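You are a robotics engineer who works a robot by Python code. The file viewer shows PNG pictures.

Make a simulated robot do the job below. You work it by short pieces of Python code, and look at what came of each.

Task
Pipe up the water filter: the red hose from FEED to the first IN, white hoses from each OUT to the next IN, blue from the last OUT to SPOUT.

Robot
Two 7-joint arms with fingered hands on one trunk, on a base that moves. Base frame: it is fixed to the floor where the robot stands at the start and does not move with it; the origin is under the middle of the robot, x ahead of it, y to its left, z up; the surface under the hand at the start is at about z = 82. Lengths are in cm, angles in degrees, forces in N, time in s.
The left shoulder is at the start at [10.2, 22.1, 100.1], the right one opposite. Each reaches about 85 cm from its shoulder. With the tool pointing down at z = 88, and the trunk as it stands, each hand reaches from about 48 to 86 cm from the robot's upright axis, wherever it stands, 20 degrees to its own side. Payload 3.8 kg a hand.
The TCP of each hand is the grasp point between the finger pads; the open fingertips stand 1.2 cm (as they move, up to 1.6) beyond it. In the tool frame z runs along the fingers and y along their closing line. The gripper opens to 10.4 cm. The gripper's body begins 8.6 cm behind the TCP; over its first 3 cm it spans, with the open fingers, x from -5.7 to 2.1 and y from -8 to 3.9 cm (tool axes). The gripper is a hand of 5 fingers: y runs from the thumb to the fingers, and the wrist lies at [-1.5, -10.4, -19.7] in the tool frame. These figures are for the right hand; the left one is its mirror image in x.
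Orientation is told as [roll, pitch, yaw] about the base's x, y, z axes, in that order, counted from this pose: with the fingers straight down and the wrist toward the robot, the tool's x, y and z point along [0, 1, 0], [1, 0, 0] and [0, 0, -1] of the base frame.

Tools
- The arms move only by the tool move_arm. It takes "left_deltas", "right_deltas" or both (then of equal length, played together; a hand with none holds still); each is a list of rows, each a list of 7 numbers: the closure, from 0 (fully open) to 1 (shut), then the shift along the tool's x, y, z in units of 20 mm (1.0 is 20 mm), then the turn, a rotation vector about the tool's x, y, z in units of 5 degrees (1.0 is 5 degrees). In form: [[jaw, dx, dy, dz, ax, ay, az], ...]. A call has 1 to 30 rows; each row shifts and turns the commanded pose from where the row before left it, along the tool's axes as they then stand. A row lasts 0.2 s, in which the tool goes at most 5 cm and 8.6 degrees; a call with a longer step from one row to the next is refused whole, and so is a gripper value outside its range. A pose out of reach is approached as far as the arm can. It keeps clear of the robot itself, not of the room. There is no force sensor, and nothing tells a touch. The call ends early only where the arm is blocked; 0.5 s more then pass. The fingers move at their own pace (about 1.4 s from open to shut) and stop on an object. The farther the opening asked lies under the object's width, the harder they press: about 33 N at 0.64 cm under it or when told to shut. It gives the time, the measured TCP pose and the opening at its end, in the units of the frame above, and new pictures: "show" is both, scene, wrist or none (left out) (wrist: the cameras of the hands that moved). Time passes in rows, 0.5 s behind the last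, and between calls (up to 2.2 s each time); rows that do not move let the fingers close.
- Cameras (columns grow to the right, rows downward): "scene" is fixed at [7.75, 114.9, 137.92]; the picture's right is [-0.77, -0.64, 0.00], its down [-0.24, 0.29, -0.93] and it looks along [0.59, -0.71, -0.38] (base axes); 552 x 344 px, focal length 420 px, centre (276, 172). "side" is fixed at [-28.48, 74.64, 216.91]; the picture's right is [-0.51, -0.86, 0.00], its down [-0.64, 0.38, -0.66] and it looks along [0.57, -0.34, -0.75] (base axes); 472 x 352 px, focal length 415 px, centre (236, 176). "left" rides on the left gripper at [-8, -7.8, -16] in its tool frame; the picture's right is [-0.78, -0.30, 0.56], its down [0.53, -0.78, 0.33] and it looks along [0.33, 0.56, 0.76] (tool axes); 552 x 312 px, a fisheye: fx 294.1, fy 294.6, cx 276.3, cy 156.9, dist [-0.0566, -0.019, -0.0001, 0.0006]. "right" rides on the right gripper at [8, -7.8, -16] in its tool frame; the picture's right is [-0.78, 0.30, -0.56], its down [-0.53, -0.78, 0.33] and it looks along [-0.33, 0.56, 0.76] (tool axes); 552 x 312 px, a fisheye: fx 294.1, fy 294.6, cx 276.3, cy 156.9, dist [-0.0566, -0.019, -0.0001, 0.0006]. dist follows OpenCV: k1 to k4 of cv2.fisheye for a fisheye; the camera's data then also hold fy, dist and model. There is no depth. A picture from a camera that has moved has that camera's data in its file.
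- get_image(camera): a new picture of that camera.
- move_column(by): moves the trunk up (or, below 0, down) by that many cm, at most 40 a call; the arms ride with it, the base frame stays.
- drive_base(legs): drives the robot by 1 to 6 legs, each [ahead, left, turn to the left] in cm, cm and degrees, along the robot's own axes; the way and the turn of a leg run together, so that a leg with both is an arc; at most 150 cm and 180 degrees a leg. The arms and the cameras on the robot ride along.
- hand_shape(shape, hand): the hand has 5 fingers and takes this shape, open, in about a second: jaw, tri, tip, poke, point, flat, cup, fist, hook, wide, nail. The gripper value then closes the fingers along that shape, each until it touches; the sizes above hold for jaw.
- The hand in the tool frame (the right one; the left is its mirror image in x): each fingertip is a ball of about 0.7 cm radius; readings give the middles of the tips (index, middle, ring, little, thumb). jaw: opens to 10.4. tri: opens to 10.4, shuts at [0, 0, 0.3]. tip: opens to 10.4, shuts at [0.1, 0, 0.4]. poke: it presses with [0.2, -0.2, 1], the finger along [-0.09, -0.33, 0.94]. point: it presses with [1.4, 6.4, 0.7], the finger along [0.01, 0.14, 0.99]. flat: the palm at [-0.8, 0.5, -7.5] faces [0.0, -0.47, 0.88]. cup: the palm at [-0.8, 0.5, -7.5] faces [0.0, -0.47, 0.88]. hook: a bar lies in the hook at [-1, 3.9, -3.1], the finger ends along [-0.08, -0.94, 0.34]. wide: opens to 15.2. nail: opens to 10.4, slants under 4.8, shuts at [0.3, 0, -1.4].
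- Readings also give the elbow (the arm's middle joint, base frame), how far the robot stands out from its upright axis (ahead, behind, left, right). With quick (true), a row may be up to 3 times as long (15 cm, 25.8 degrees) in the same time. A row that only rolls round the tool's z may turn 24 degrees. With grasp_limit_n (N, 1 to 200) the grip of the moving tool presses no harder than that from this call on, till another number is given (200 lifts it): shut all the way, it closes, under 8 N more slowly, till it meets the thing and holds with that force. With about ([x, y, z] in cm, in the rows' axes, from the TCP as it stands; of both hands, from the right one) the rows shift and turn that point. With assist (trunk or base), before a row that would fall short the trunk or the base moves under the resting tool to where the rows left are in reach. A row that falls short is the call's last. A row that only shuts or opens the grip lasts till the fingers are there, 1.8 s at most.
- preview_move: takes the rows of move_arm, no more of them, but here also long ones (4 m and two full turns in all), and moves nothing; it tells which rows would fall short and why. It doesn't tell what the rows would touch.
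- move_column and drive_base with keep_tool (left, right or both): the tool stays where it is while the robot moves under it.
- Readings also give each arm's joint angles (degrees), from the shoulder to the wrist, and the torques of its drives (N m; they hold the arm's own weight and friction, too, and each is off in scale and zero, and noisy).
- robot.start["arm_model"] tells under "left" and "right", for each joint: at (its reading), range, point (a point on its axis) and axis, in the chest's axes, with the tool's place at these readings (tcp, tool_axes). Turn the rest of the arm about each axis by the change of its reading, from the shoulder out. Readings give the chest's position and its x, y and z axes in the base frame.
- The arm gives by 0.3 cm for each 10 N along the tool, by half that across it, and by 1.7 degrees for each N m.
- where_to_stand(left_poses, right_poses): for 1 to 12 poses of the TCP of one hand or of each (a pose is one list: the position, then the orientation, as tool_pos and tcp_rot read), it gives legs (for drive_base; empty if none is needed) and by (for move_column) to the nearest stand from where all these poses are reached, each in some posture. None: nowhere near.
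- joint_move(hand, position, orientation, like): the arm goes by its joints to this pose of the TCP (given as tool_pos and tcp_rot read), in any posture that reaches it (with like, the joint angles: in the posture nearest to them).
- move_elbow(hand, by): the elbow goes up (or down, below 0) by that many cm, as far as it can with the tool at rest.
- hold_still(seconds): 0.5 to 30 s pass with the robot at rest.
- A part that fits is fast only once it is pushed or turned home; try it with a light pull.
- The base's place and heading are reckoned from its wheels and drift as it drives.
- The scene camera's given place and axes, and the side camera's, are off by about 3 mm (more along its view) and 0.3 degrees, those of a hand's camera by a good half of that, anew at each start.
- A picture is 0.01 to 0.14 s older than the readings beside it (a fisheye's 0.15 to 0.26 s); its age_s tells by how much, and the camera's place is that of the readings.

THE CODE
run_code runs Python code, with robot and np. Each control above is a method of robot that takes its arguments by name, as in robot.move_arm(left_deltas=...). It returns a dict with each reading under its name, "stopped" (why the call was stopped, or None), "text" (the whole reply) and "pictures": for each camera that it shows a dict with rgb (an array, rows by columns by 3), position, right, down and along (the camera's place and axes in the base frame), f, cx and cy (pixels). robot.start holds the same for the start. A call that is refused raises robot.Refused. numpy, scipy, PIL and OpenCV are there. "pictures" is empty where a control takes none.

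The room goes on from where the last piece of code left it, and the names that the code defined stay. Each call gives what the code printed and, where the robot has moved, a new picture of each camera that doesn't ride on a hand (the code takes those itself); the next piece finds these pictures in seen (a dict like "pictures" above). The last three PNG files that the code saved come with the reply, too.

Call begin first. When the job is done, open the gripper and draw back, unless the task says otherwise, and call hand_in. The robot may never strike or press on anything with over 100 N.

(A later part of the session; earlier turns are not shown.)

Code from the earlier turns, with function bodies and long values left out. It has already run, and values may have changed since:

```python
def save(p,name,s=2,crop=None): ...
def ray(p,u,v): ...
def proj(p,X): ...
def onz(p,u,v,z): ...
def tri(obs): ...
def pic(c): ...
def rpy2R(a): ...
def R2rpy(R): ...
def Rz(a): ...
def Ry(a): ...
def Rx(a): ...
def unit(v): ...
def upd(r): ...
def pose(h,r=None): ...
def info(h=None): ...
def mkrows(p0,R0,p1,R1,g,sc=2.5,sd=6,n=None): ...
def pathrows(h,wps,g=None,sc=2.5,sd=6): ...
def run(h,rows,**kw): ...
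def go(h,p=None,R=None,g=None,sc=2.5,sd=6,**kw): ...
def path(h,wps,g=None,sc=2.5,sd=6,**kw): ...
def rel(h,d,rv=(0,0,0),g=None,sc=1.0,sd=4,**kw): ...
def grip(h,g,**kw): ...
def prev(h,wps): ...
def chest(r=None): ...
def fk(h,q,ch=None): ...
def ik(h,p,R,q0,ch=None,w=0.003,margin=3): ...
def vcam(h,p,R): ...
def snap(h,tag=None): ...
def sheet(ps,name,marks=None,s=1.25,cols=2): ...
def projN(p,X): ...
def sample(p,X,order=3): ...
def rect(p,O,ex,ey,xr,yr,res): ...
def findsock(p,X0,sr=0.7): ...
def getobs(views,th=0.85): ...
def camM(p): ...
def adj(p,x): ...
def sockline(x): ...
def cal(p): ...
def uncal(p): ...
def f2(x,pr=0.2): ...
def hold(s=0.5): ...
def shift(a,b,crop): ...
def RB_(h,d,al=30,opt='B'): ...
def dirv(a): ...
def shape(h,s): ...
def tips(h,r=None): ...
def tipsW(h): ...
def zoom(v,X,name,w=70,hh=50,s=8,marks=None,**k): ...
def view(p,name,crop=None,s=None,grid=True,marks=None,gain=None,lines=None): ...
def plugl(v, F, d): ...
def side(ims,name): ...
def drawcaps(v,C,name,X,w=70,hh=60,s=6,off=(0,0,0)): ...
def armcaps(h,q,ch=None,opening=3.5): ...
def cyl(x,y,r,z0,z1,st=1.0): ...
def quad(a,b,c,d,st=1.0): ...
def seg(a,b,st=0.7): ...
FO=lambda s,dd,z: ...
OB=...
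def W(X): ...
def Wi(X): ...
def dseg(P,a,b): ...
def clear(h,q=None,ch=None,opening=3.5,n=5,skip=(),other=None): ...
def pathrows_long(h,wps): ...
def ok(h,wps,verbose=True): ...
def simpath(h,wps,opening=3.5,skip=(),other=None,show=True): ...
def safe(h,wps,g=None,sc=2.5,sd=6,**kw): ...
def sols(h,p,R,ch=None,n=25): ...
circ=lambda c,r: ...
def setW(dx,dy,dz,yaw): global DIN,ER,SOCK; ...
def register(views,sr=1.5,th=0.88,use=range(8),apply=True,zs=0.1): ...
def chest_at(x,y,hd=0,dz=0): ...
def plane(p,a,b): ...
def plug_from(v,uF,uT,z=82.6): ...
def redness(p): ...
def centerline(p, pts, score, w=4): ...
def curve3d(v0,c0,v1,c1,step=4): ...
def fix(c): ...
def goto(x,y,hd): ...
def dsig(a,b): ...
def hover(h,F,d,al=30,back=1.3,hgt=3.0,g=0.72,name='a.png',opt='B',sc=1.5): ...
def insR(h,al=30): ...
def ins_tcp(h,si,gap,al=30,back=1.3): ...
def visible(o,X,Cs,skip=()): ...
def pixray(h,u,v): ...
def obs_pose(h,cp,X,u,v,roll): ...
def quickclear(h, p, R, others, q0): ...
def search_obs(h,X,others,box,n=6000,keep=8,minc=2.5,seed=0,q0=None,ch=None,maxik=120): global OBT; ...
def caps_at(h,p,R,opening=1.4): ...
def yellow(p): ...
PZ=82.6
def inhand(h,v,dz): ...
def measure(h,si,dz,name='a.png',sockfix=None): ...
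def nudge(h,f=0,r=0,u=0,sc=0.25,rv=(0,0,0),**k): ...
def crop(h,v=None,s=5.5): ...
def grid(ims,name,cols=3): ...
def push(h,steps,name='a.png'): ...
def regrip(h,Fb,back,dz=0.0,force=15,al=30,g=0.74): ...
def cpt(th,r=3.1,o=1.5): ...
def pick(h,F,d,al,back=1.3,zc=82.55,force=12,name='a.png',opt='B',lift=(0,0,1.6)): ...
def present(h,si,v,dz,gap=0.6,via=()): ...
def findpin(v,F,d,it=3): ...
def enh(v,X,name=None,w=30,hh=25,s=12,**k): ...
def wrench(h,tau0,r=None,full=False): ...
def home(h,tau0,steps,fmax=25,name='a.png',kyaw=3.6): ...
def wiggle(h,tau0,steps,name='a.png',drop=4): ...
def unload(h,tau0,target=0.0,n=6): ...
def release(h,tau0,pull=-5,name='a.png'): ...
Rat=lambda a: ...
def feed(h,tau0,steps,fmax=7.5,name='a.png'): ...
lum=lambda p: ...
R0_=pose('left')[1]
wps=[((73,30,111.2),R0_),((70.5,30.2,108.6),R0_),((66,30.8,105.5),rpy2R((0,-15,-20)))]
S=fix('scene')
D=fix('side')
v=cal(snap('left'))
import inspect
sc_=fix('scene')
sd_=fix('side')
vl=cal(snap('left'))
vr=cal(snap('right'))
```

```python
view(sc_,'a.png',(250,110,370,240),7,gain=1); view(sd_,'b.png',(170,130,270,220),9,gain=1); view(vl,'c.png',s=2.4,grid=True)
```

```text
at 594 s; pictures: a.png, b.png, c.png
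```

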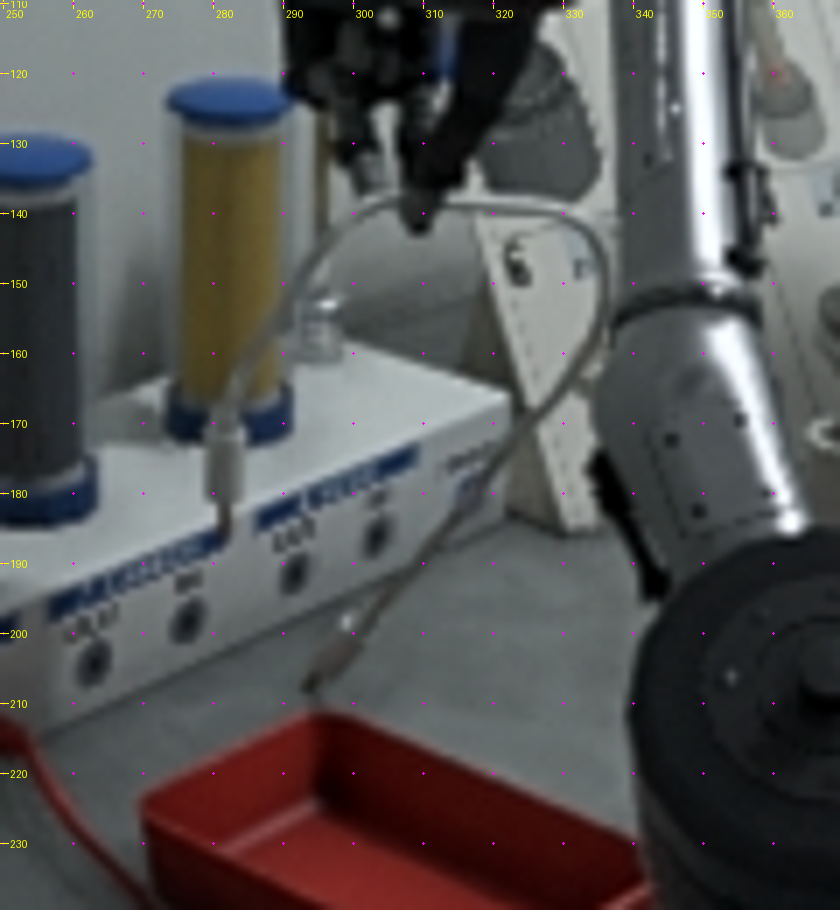

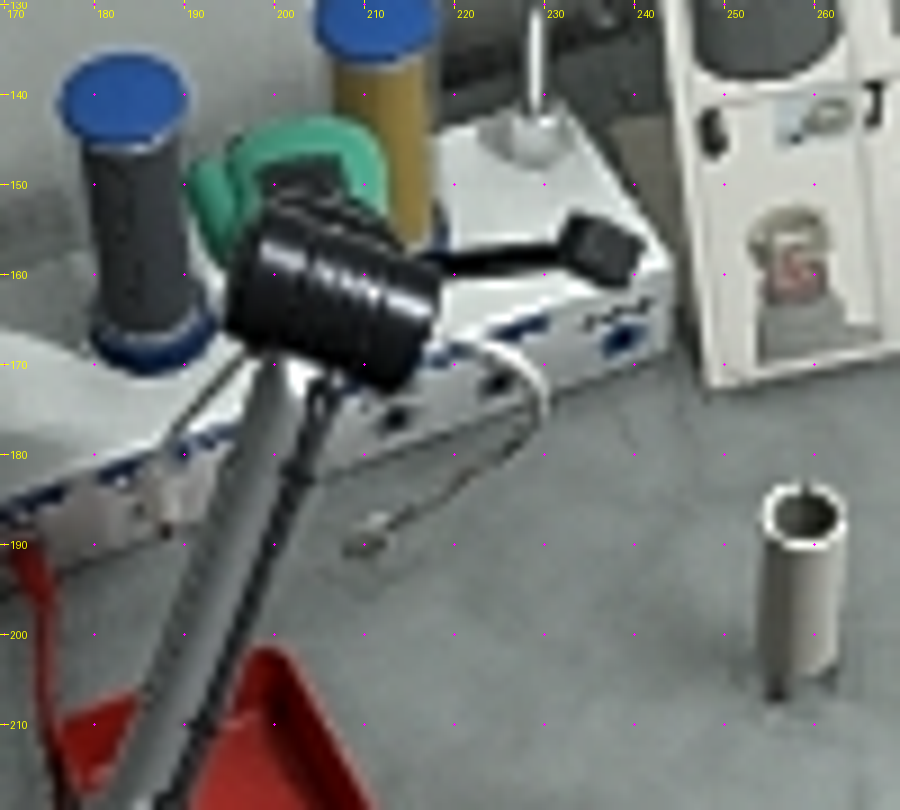

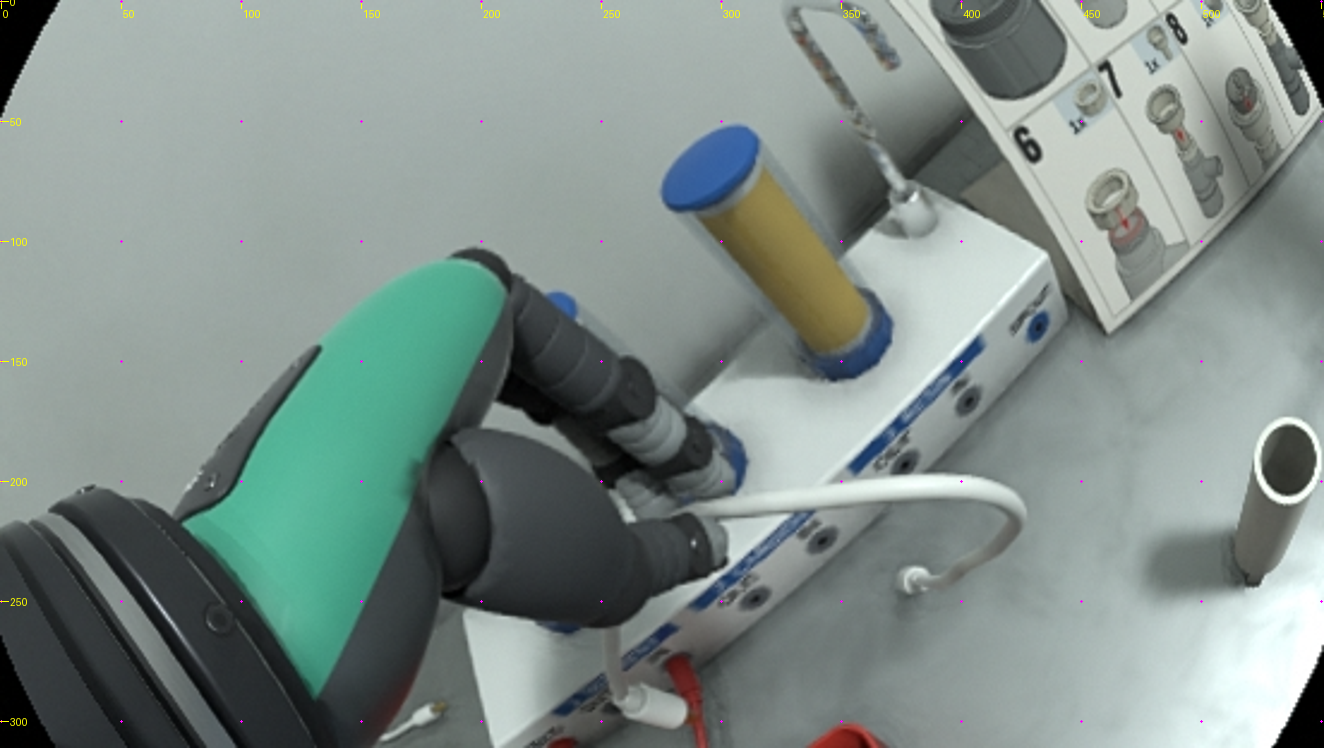

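```python
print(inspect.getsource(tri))
print('p2 tip',tri([(sc_,293.3,207.5),(sd_,207.5,190.5)]))
print('p2 collar',tri([(sc_,299.5,199),(sd_,212,187.5),(vl,381,241)]))
print('p1 tip',tri([(sc_,281.5,186),(sd_,188,188.5)]))
print('p1 collar',tri([(sc_,281.5,169.5),(vl,261,291)]))
print('bulge',tri([(sc_,335.5,150),(sd_,230,174),(vl,424,214)]))
print('p2 onz',onz(sc_,293,208,82.3))
print(pose('left')[0], tipsW('left'))
print({k:v for k,v in OB.items()} if isinstance(OB,dict) else OB)
```

```text
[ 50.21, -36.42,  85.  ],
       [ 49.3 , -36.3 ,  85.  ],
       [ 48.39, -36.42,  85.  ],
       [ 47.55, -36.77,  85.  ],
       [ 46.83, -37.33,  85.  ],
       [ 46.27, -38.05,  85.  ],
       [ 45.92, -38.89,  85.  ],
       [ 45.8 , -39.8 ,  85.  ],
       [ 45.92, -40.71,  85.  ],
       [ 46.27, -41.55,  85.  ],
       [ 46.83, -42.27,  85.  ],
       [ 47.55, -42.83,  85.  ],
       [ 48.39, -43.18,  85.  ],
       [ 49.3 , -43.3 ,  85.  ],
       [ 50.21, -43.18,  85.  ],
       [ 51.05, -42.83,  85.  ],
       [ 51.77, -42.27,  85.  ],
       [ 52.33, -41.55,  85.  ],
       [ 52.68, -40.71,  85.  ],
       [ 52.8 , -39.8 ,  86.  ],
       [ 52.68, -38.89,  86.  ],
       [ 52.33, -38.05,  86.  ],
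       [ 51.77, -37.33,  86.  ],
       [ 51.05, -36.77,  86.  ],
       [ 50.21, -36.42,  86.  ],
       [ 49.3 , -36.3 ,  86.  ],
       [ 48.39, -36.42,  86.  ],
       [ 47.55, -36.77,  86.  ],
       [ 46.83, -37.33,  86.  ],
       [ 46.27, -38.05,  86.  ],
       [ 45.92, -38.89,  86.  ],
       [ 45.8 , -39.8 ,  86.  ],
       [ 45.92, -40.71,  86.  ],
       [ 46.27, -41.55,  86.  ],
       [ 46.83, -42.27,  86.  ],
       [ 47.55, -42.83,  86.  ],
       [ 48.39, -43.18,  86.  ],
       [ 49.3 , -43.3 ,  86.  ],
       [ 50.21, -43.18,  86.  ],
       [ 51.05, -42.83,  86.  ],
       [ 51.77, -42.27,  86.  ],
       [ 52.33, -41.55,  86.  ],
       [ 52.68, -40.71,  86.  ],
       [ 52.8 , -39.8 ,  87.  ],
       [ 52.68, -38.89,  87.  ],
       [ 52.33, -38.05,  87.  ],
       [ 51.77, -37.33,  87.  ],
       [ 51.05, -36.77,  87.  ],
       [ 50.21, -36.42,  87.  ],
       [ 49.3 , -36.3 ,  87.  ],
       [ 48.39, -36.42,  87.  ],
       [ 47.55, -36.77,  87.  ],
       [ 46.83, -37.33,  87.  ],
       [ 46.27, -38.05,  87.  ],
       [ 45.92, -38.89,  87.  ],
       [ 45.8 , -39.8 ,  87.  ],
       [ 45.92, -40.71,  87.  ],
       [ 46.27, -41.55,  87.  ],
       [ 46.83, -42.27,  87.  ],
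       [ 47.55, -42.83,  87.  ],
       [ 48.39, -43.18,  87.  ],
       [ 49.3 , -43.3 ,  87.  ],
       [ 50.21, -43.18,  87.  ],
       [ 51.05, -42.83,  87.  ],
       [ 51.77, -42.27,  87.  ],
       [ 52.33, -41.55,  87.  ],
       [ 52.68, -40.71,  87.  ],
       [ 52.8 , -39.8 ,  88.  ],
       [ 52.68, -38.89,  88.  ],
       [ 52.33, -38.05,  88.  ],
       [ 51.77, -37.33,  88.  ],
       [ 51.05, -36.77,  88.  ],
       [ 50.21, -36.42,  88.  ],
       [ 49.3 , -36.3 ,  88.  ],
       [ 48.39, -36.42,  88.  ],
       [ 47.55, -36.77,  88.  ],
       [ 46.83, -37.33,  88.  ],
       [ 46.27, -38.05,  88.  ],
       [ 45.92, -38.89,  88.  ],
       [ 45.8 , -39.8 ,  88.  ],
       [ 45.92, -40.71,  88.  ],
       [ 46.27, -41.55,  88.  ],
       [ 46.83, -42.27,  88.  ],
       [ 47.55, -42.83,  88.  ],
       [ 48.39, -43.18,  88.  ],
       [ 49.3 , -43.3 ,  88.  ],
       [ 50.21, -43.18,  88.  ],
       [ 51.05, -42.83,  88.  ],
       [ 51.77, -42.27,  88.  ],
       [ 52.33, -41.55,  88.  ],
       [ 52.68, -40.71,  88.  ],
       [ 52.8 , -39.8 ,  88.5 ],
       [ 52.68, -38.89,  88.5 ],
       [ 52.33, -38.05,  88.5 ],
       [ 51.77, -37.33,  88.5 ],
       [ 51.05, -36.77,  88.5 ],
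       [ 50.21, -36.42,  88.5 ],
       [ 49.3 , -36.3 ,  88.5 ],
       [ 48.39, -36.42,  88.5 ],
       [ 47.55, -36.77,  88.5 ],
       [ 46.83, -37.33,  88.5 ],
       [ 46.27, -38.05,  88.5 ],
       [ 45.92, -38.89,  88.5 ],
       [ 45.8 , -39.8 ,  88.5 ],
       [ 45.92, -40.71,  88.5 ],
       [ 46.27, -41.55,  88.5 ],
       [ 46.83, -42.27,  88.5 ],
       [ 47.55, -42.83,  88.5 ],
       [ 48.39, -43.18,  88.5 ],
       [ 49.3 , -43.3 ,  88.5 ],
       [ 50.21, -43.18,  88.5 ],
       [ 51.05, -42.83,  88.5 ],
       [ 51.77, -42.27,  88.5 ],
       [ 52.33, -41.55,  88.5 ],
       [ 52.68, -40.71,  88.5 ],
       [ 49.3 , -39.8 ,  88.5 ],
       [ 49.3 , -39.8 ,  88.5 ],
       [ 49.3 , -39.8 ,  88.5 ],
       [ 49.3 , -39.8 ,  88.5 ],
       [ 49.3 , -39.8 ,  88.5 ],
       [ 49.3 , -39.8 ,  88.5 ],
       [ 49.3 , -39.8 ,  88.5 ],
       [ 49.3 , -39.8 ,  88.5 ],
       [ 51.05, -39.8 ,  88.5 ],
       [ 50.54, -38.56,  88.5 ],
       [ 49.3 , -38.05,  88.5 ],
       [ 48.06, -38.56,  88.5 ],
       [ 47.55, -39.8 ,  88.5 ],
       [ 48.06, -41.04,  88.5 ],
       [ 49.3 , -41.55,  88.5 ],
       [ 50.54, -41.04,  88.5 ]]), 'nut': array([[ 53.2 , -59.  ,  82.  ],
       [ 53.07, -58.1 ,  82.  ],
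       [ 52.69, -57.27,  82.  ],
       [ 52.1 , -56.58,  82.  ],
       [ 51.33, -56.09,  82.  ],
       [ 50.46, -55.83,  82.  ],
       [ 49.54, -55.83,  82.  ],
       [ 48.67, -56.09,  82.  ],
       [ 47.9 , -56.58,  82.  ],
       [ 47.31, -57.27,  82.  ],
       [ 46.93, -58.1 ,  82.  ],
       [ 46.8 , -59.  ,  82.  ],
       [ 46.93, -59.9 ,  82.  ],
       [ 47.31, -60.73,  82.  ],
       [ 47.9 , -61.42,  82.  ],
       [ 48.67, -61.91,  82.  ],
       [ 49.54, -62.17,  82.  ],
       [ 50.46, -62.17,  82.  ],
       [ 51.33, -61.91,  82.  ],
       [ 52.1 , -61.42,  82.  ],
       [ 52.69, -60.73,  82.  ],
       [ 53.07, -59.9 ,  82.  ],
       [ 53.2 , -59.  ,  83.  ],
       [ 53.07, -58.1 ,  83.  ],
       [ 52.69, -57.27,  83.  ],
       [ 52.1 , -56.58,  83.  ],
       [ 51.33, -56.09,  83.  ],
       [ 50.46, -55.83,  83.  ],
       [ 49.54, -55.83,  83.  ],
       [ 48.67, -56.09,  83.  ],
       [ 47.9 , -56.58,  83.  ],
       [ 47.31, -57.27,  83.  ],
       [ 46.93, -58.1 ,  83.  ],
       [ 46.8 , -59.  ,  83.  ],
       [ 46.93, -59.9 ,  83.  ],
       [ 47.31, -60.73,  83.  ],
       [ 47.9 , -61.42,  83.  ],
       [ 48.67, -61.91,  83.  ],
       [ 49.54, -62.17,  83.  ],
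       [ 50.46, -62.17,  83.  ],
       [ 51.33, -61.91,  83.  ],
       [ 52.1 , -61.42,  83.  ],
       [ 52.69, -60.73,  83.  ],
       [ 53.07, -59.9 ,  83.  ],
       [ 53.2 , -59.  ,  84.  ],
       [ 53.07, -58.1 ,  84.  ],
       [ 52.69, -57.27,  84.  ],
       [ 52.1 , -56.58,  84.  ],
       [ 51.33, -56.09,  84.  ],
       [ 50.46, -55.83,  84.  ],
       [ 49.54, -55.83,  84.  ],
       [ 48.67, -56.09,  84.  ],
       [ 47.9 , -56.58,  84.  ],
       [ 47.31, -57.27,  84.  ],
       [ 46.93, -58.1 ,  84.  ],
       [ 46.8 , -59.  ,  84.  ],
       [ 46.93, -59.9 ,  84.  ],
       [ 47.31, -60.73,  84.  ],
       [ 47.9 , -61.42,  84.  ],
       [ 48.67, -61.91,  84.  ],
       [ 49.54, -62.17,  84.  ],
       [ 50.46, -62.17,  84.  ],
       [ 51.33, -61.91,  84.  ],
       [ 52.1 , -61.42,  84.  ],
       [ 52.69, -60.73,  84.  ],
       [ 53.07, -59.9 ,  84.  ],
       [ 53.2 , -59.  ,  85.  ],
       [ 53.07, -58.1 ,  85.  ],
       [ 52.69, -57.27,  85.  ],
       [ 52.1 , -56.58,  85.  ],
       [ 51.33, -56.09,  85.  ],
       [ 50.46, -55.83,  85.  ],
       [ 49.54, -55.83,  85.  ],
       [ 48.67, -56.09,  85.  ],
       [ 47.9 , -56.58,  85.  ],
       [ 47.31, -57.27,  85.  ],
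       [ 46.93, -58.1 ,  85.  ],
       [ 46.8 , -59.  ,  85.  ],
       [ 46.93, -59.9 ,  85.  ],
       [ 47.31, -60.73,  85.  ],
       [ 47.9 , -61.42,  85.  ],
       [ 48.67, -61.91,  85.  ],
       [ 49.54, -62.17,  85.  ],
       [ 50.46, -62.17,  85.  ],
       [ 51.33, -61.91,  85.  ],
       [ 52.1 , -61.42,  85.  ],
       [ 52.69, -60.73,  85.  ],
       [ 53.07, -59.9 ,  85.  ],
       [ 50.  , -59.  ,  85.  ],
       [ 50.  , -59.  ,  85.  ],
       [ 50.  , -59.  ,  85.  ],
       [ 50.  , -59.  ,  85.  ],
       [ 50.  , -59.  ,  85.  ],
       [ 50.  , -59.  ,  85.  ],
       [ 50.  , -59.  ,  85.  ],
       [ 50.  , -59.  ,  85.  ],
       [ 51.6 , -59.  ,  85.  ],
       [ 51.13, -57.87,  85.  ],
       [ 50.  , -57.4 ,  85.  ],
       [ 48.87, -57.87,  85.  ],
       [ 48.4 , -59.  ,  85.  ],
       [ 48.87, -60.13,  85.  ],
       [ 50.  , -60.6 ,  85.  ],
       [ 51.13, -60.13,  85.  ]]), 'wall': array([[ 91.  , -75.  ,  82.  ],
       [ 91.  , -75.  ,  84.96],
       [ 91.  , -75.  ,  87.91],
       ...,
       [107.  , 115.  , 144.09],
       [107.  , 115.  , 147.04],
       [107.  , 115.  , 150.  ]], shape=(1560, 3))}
at 594 s; pictures: none, as the robot has not moved
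```

```python
print('p2 tip',tri([(sc_,293.3,207.5),(sd_,207.5,190.5)]))
print('p2 collar',tri([(sc_,299.5,199),(sd_,212,187.5),(vl,381,241)]))
print('p1 tip',tri([(sc_,281.5,186),(sd_,188,188.5)]))
print('p1 collar',tri([(sc_,281.5,169.5),(vl,261,291)]))
print('bulge',tri([(sc_,335.5,150),(sd_,230,174),(vl,424,214)]))
print('p2 onz',onz(sc_,293,208,82.3))
print(pose('left')[0], tipsW('left'))
```

```text
p2 tip (array([71.65, 28.76, 82.4 ]), [0.4, 0.29])
p2 collar (array([69.9 , 27.79, 85.3 ]), [0.66, 0.88, 2.09])
p1 tip (array([67.99, 38.65, 93.6 ]), [0.07, 0.06])
p1 collar (array([67.76, 38.88, 98.22]), [0.27, 0.71])
bulge (array([ 60.87,  24.33, 100.94]), [1.53, 0.69, 3.35])
p2 onz [71.47 28.98 82.3 ]
[ 66.1   30.72 105.47] [[ 66.33  29.59 105.18]
 [ 67.03  31.35 105.12]
 [ 64.94  33.93 111.77]
 [ 65.1   35.01 112.21]
 [ 65.19  31.07 104.73]]
at 594 s; pictures: none, as the robot has not moved
```

```python
h='left'
R1=rpy2R([0,-15,-28])
simpath(h,[(np.array([61.5,35,102]),R1)])
safe(h,[(np.array([61.5,35,102]),R1)],sc=0.8,sd=3); hold(1)
def look3(h='left'):
    global sc_,sd_,vl
    sc_=fix('scene'); sd_=fix('side'); vl=cal(snap(h))
    side([view(sc_,None,(200,130,370,280),4.5,gain=1),view(sd_,None,(130,130,280,260),5,gain=1)],'a.png'); view(vl,'b.png',s=2.4,grid=True)
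look3()
```

```text
[ 61.5  35.  102. ] q [ 52.  68. -25. 122.  69. -65.  20.] err 0.0 [(13.2, 'idx1', 'hous'), (13.2, 'idx2', 'hous'), (13.7, 'curl', 'hous'), (14.6, 'th2', 'tray')]
at 598 s; pictures: scene, side, a.png, b.png
```

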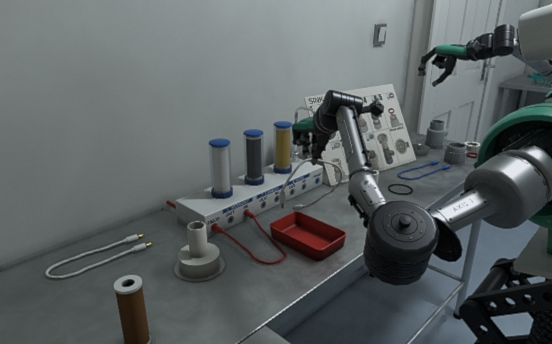

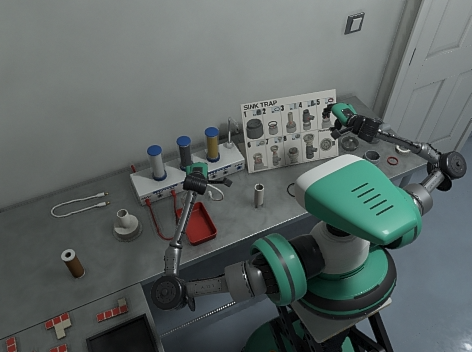

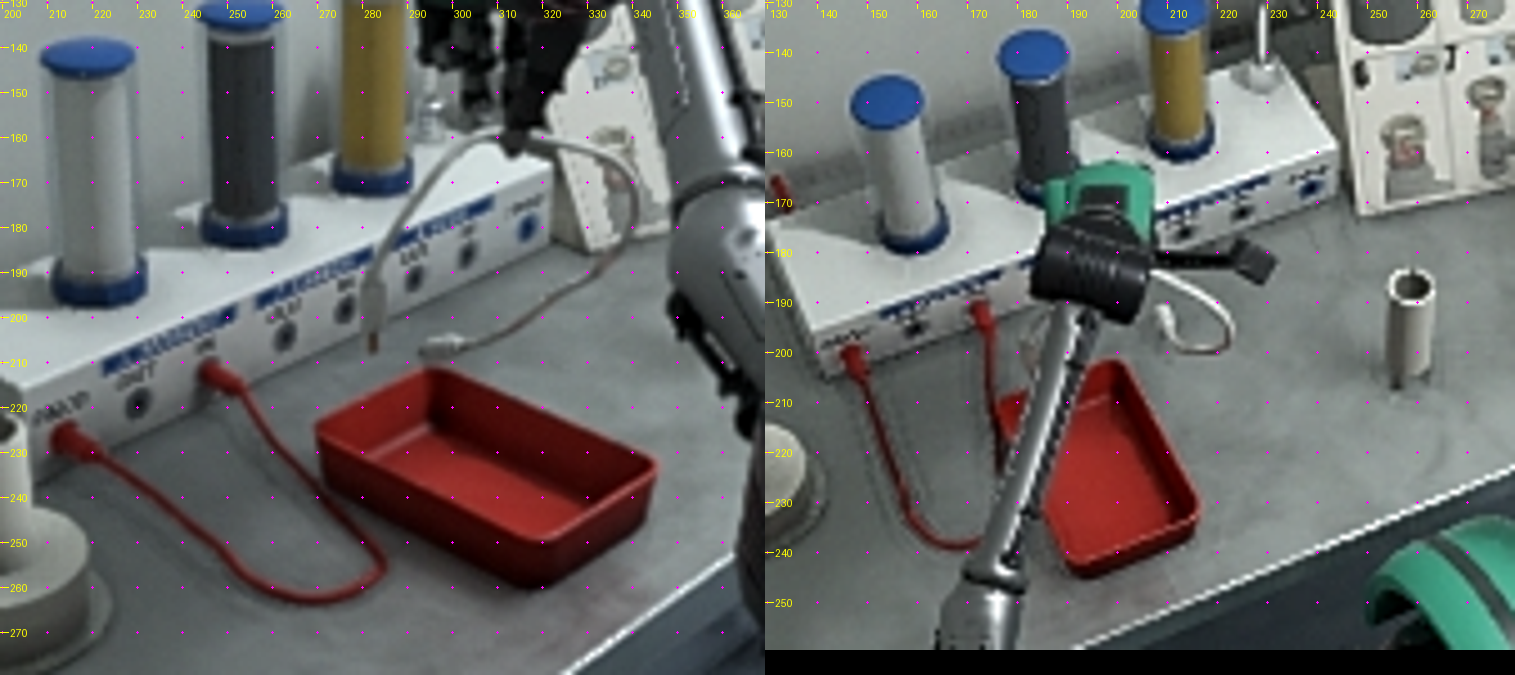

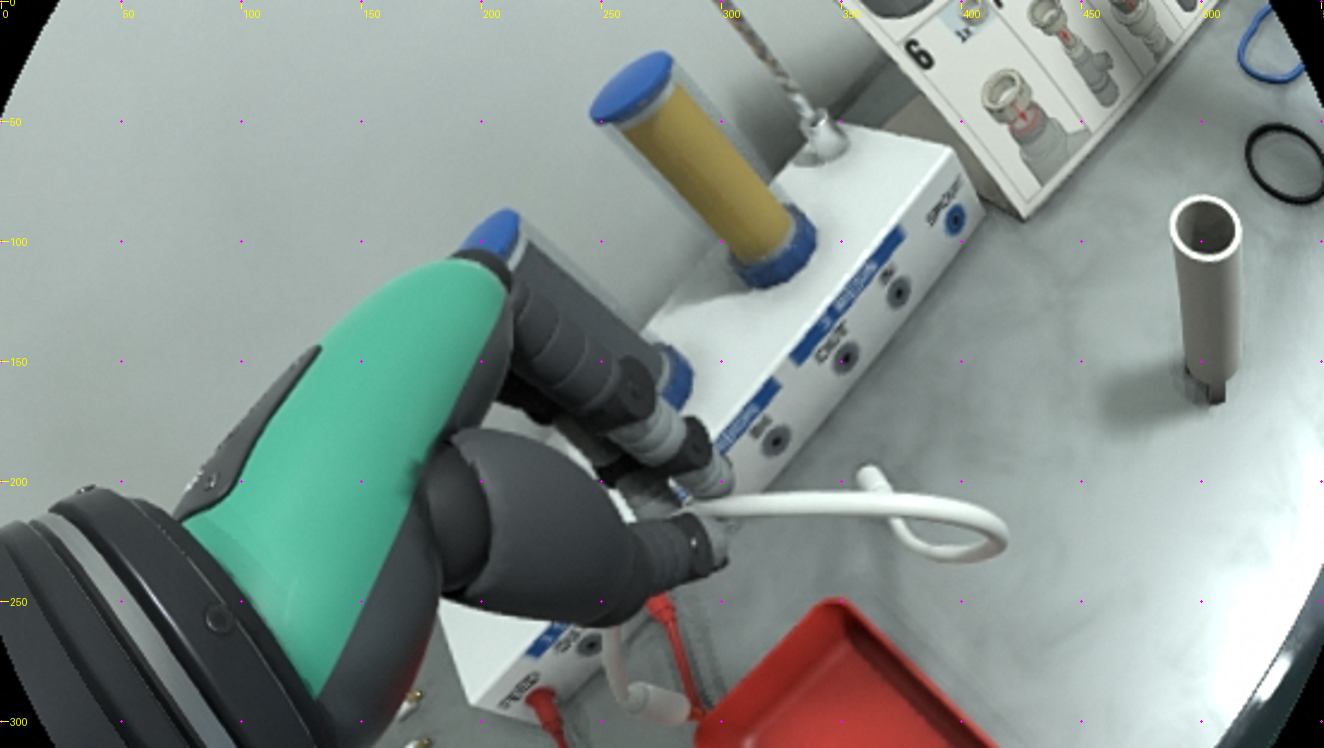

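```python
R2=rpy2R([0,-15,-58])
wps=[(np.array([64.5,39,101]),rpy2R([0,-15,-45])),(np.array([67,42.4,98.5]),R2)]
simpath(h,wps)
safe(h,wps,sc=0.8,sd=3); hold(1.5)
look3()
```

```text
[ 64.5  39.  101. ] q [ 50.  64. -21. 105.  89. -66. -16.] err 0.0 [(12.1, 'curl', 'hous'), (12.9, 'palm2', 'hous'), (13.1, 'idx1', 'hous')]
[67.  42.4 98.5] q [ 55.  56. -21.  86.  97. -76. -41.] err 0.0 [(8.7, 'curl', 'hous'), (9.0, 'palm2', 'hous'), (11.1, 'th2', 'tray')]
at 603 s; pictures: scene, side, a.png, b.png
```

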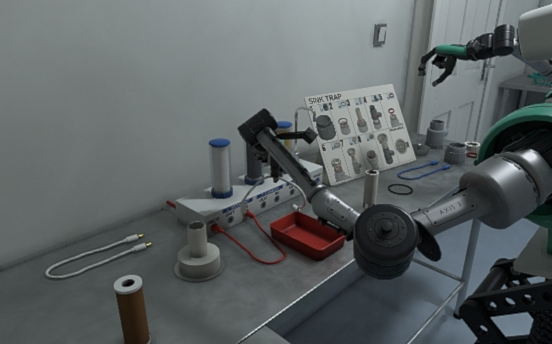

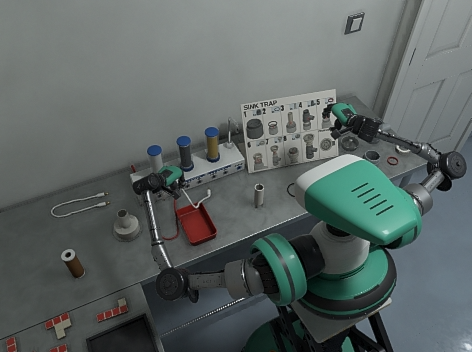

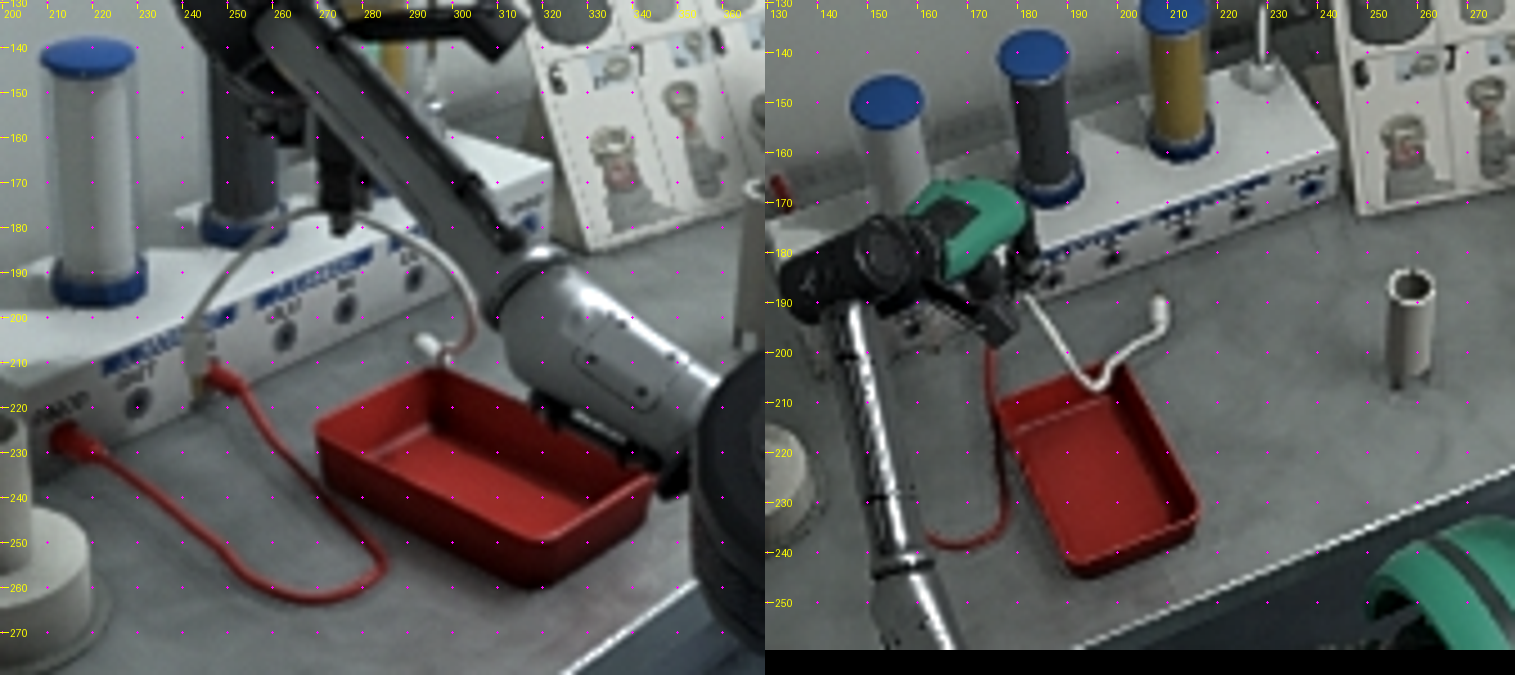

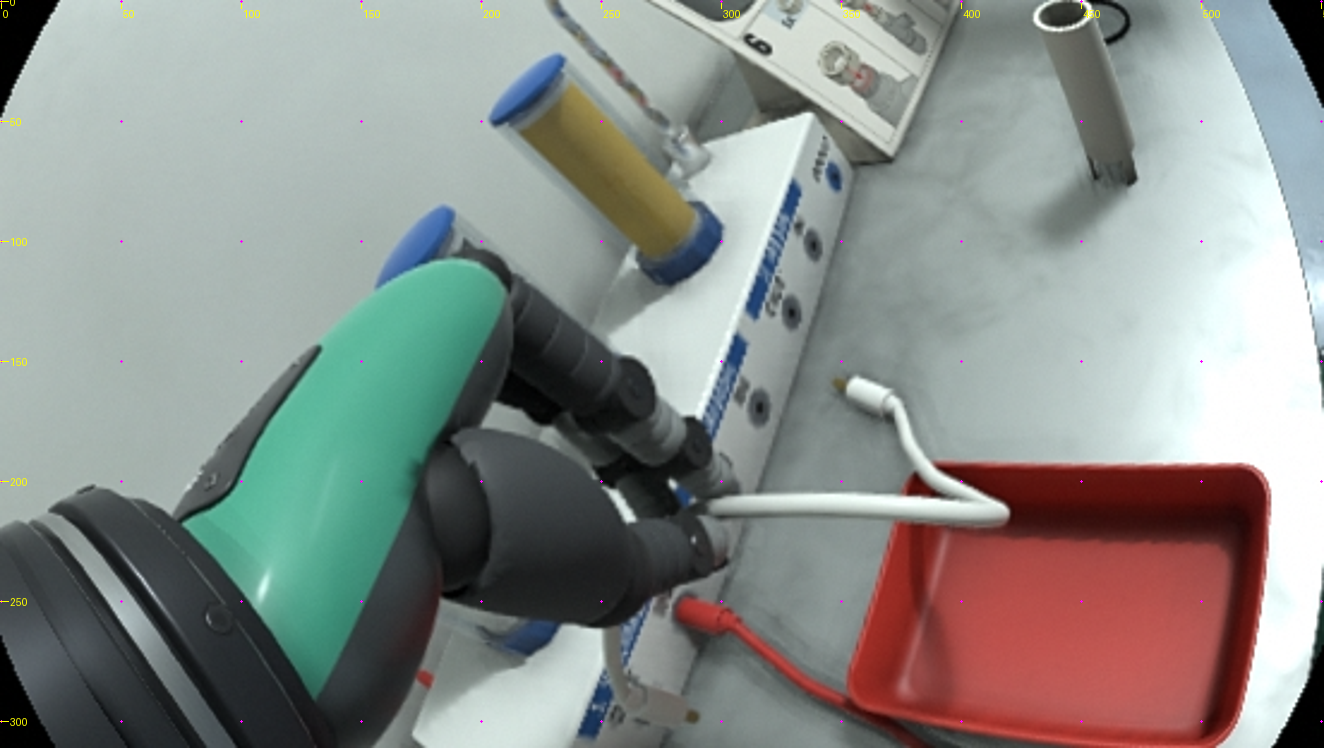

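```python
X,e=tri([(sc_,243,219),(vl,289.5,298.3)]); print(X,e, X-pose(h)[0])
print('p2',onz(vl,353,160.5,PZ),onz(vl,368,166,PZ))
```

```text
[73.53 47.45 85.84] [0.38, 0.89] [  6.64   5.15 -12.61]
p2 [72.09 28.31 82.6 ] [69.66 29.4  82.6 ]
at 603 s; pictures: none, as the robot has not moved
```

```python
wps=[(np.array([68.2,42.5,96.5]),R2),(np.array([68.2,42.5,94.6]),R2),(np.array([66.2,43.6,93.0]),rpy2R([0,-15,-64]))]
simpath(h,wps)
safe(h,wps,sc=0.5,sd=2); hold(1.0)
look3()
```

```text
[68.2 42.5 96.5] q [ 56.  56. -25.  83.  99. -73. -44.] err 0.0 [(7.5, 'curl', 'hous'), (7.5, 'palm2', 'hous'), (9.0, 'th2', 'tray')]
[68.2 42.5 94.6] q [ 54.  56. -25.  83.  99. -71. -46.] err 0.0 [(7.1, 'th2', 'tray'), (7.5, 'curl', 'hous'), (7.5, 'palm2', 'hous')]
[66.2 43.6 93. ] q [ 50.  57. -23.  82. 103. -75. -54.] err 0.0 [(5.5, 'th2', 'tray'), (7.0, 'idx2', 'tray'), (9.1, 'th1', 'tray')]
at 607 s; pictures: scene, side, a.png, b.png
```

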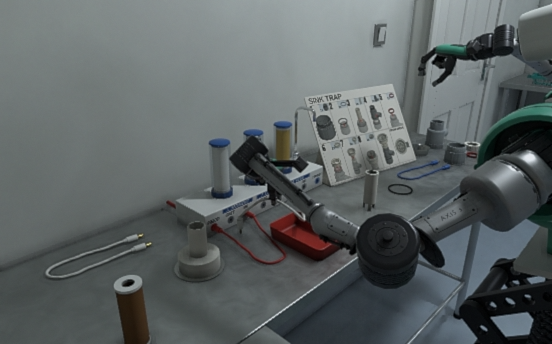

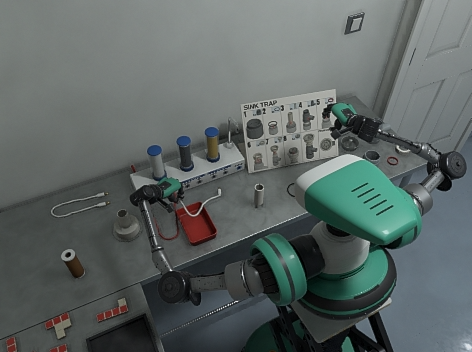

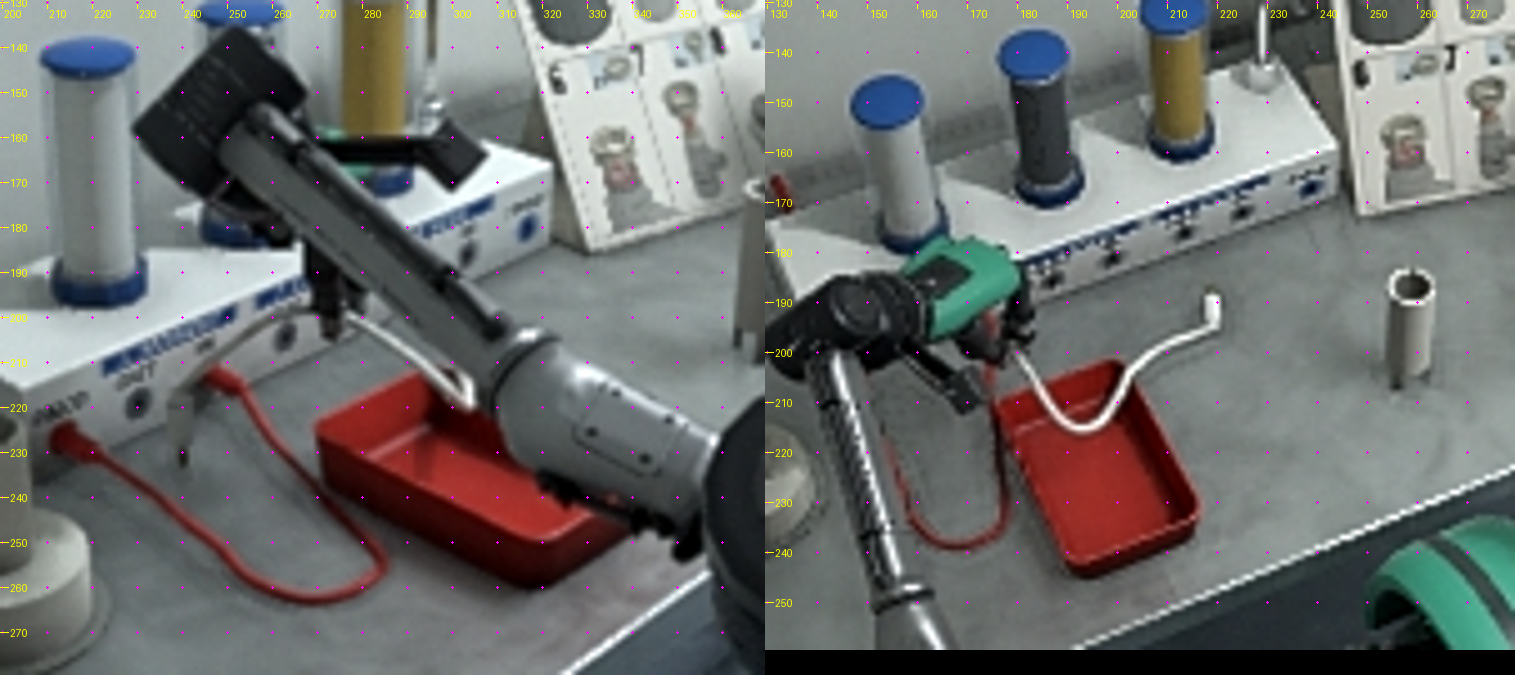

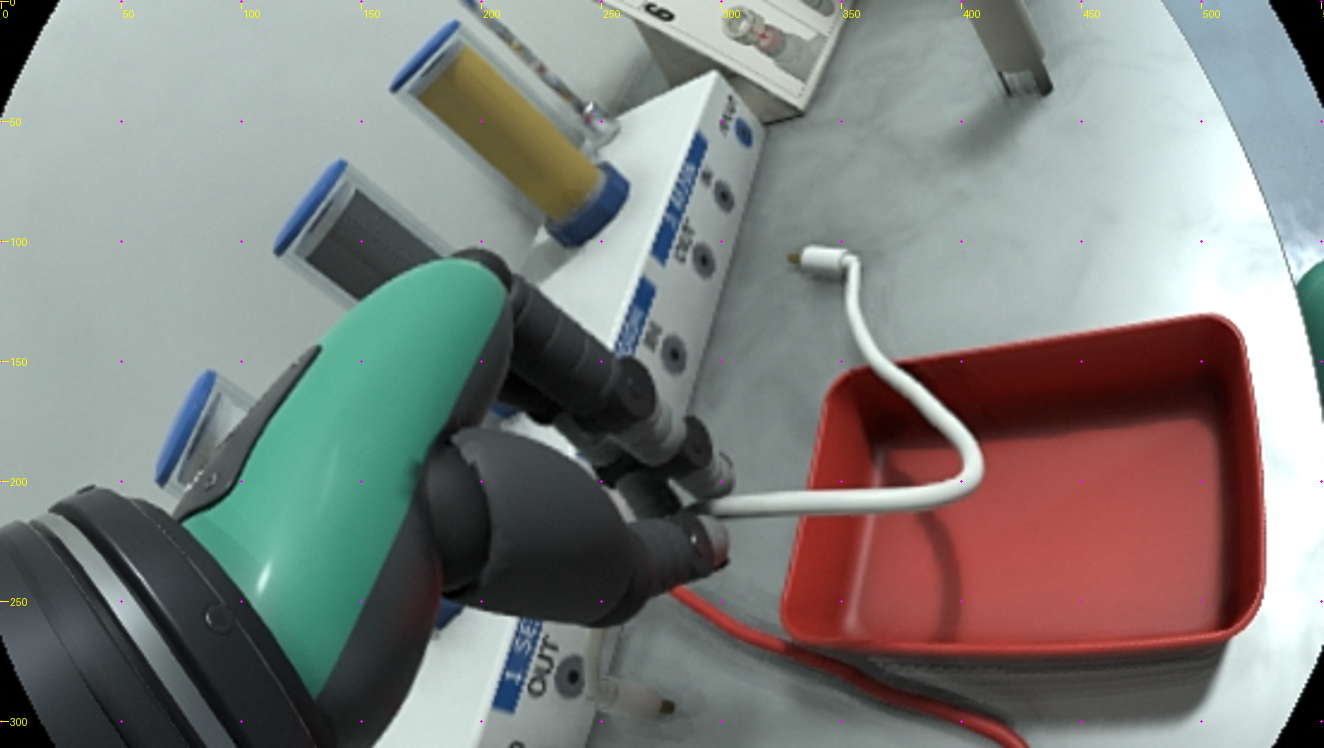

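```python
print('pin',tri([(sc_,240,233),(vl,281,294.5)]),'collar',tri([(sc_,238.3,218.5),(vl,247,288.5)]), pose(h)[0])
wps=[(np.array([63.0,45.8,92.0]),rpy2R([0,-15,-72]))]
simpath(h,wps)
safe(h,wps,sc=0.5,sd=2); hold(1.0)
look3()
```

```text
pin (array([73.96, 48.15, 81.79]), [0.1, 0.23]) collar (array([74.23, 48.5 , 86.28]), [0.79, 2.11]) [66.29 43.61 92.91]
[63.  45.8 92. ] q [ 46.  60. -20.  81. 109. -81. -63.] err 0.0 [(4.8, 'th2', 'tray'), (6.5, 'idx2', 'tray'), (9.0, 'th1', 'tray')]
at 610 s; pictures: scene, side, a.png, b.png
```

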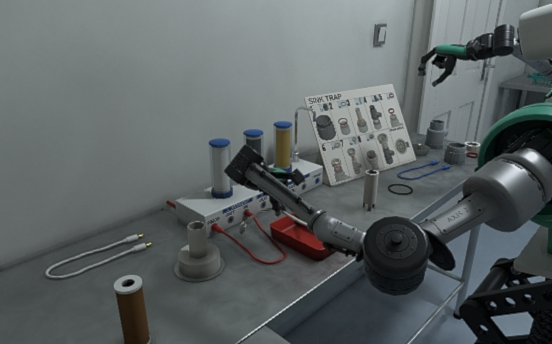

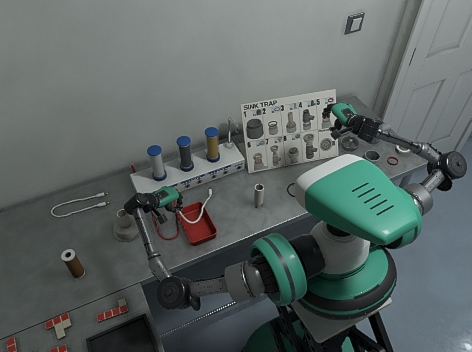

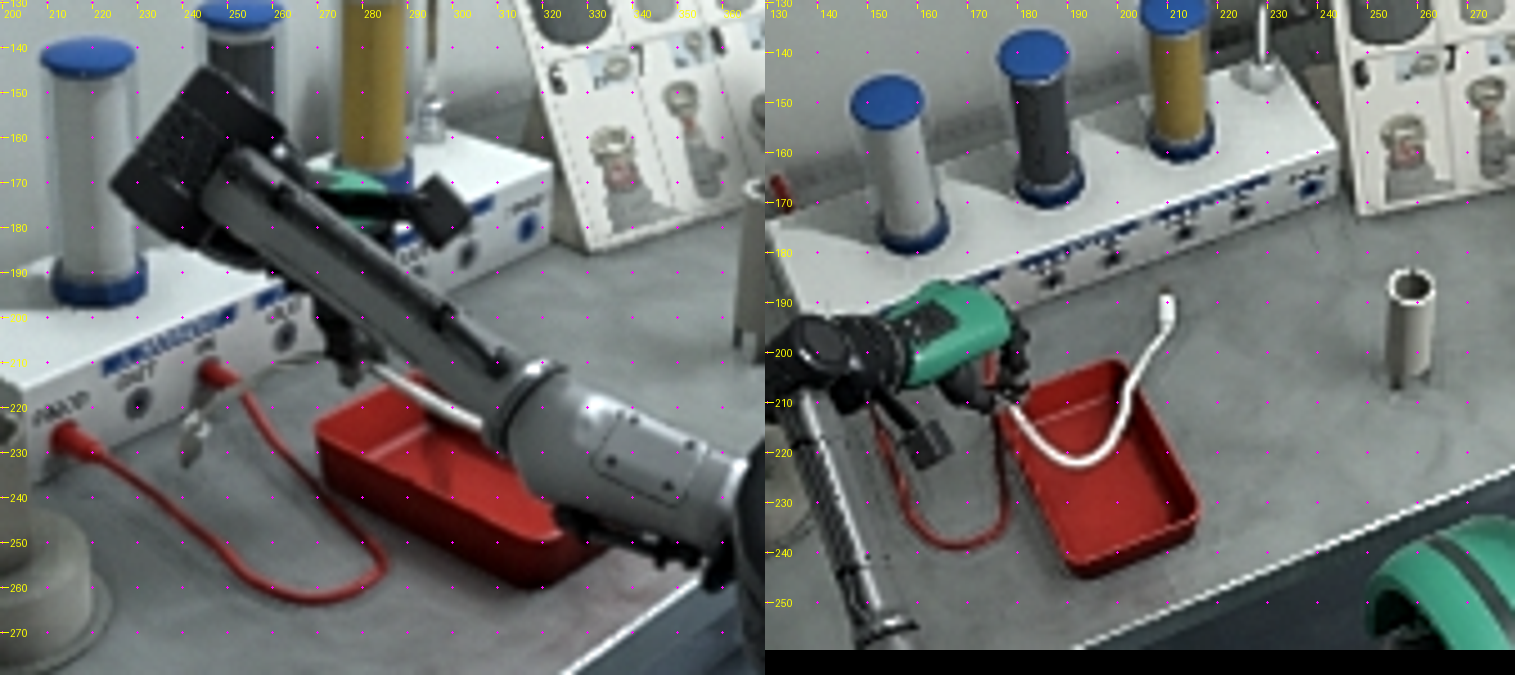

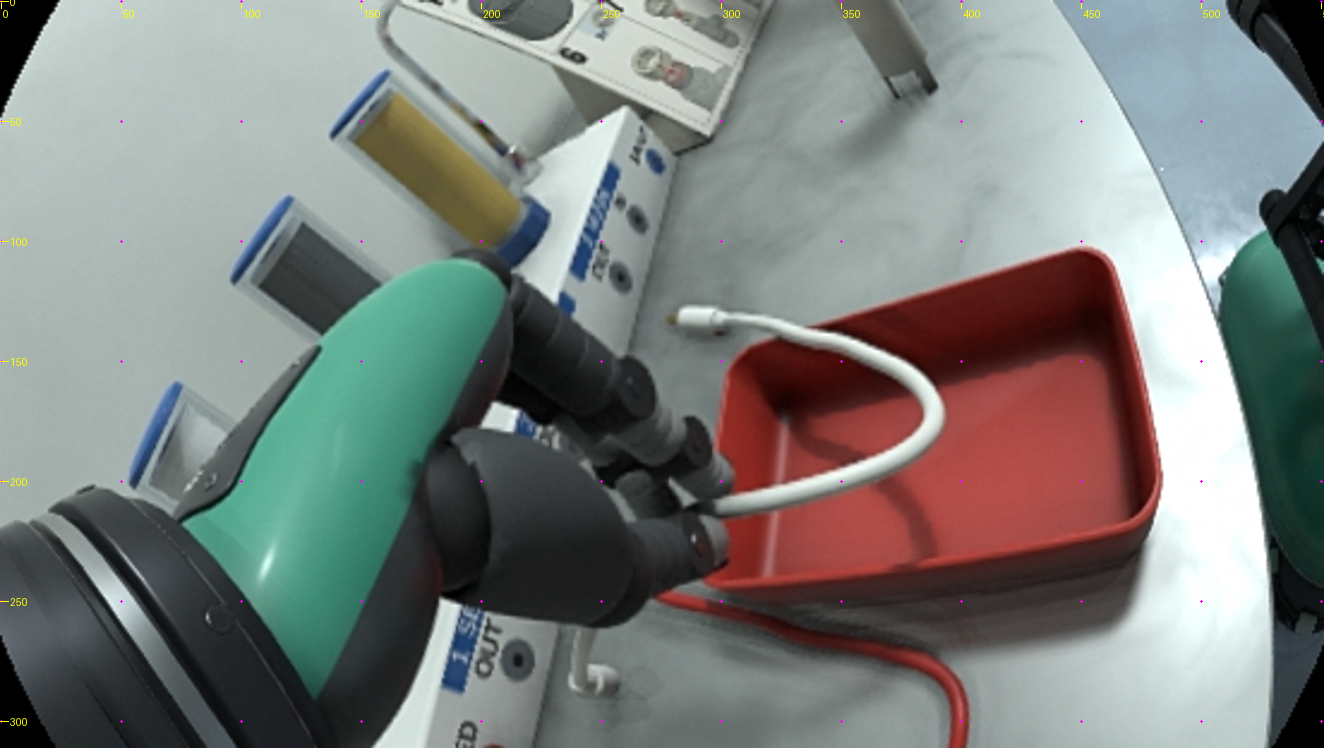

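```python
print('pin',onz(sc_,241,232.5,82.1),'collar',tri([(sc_,244.5,221.5),(vl,242,284.5)]), pose(h)[0])
print('p2',onz(vl,283.5,132,PZ),onz(vl,298,132,PZ))
wps=[(np.array([60.8,47.0,89.5]),rpy2R([0,-15,-76]))]
simpath(h,wps)
safe(h,wps,sc=0.4,sd=2); hold(1.0)
look3()
```

```text
pin [73.59 48.16 82.1 ] collar (array([70.92, 49.41, 86.75]), [0.28, 0.8]) [62.97 45.8  91.99]
p2 [72.01 27.63 82.6 ] [69.49 28.78 82.6 ]
[60.8 47.  89.5] q [ 40.  62. -19.  82. 113. -81. -70.] err 0.0 [(3.2, 'th2', 'tray'), (3.8, 'idx2', 'tray'), (7.0, 'curl', 'tray')]
at 614 s; pictures: scene, side, a.png, b.png
```

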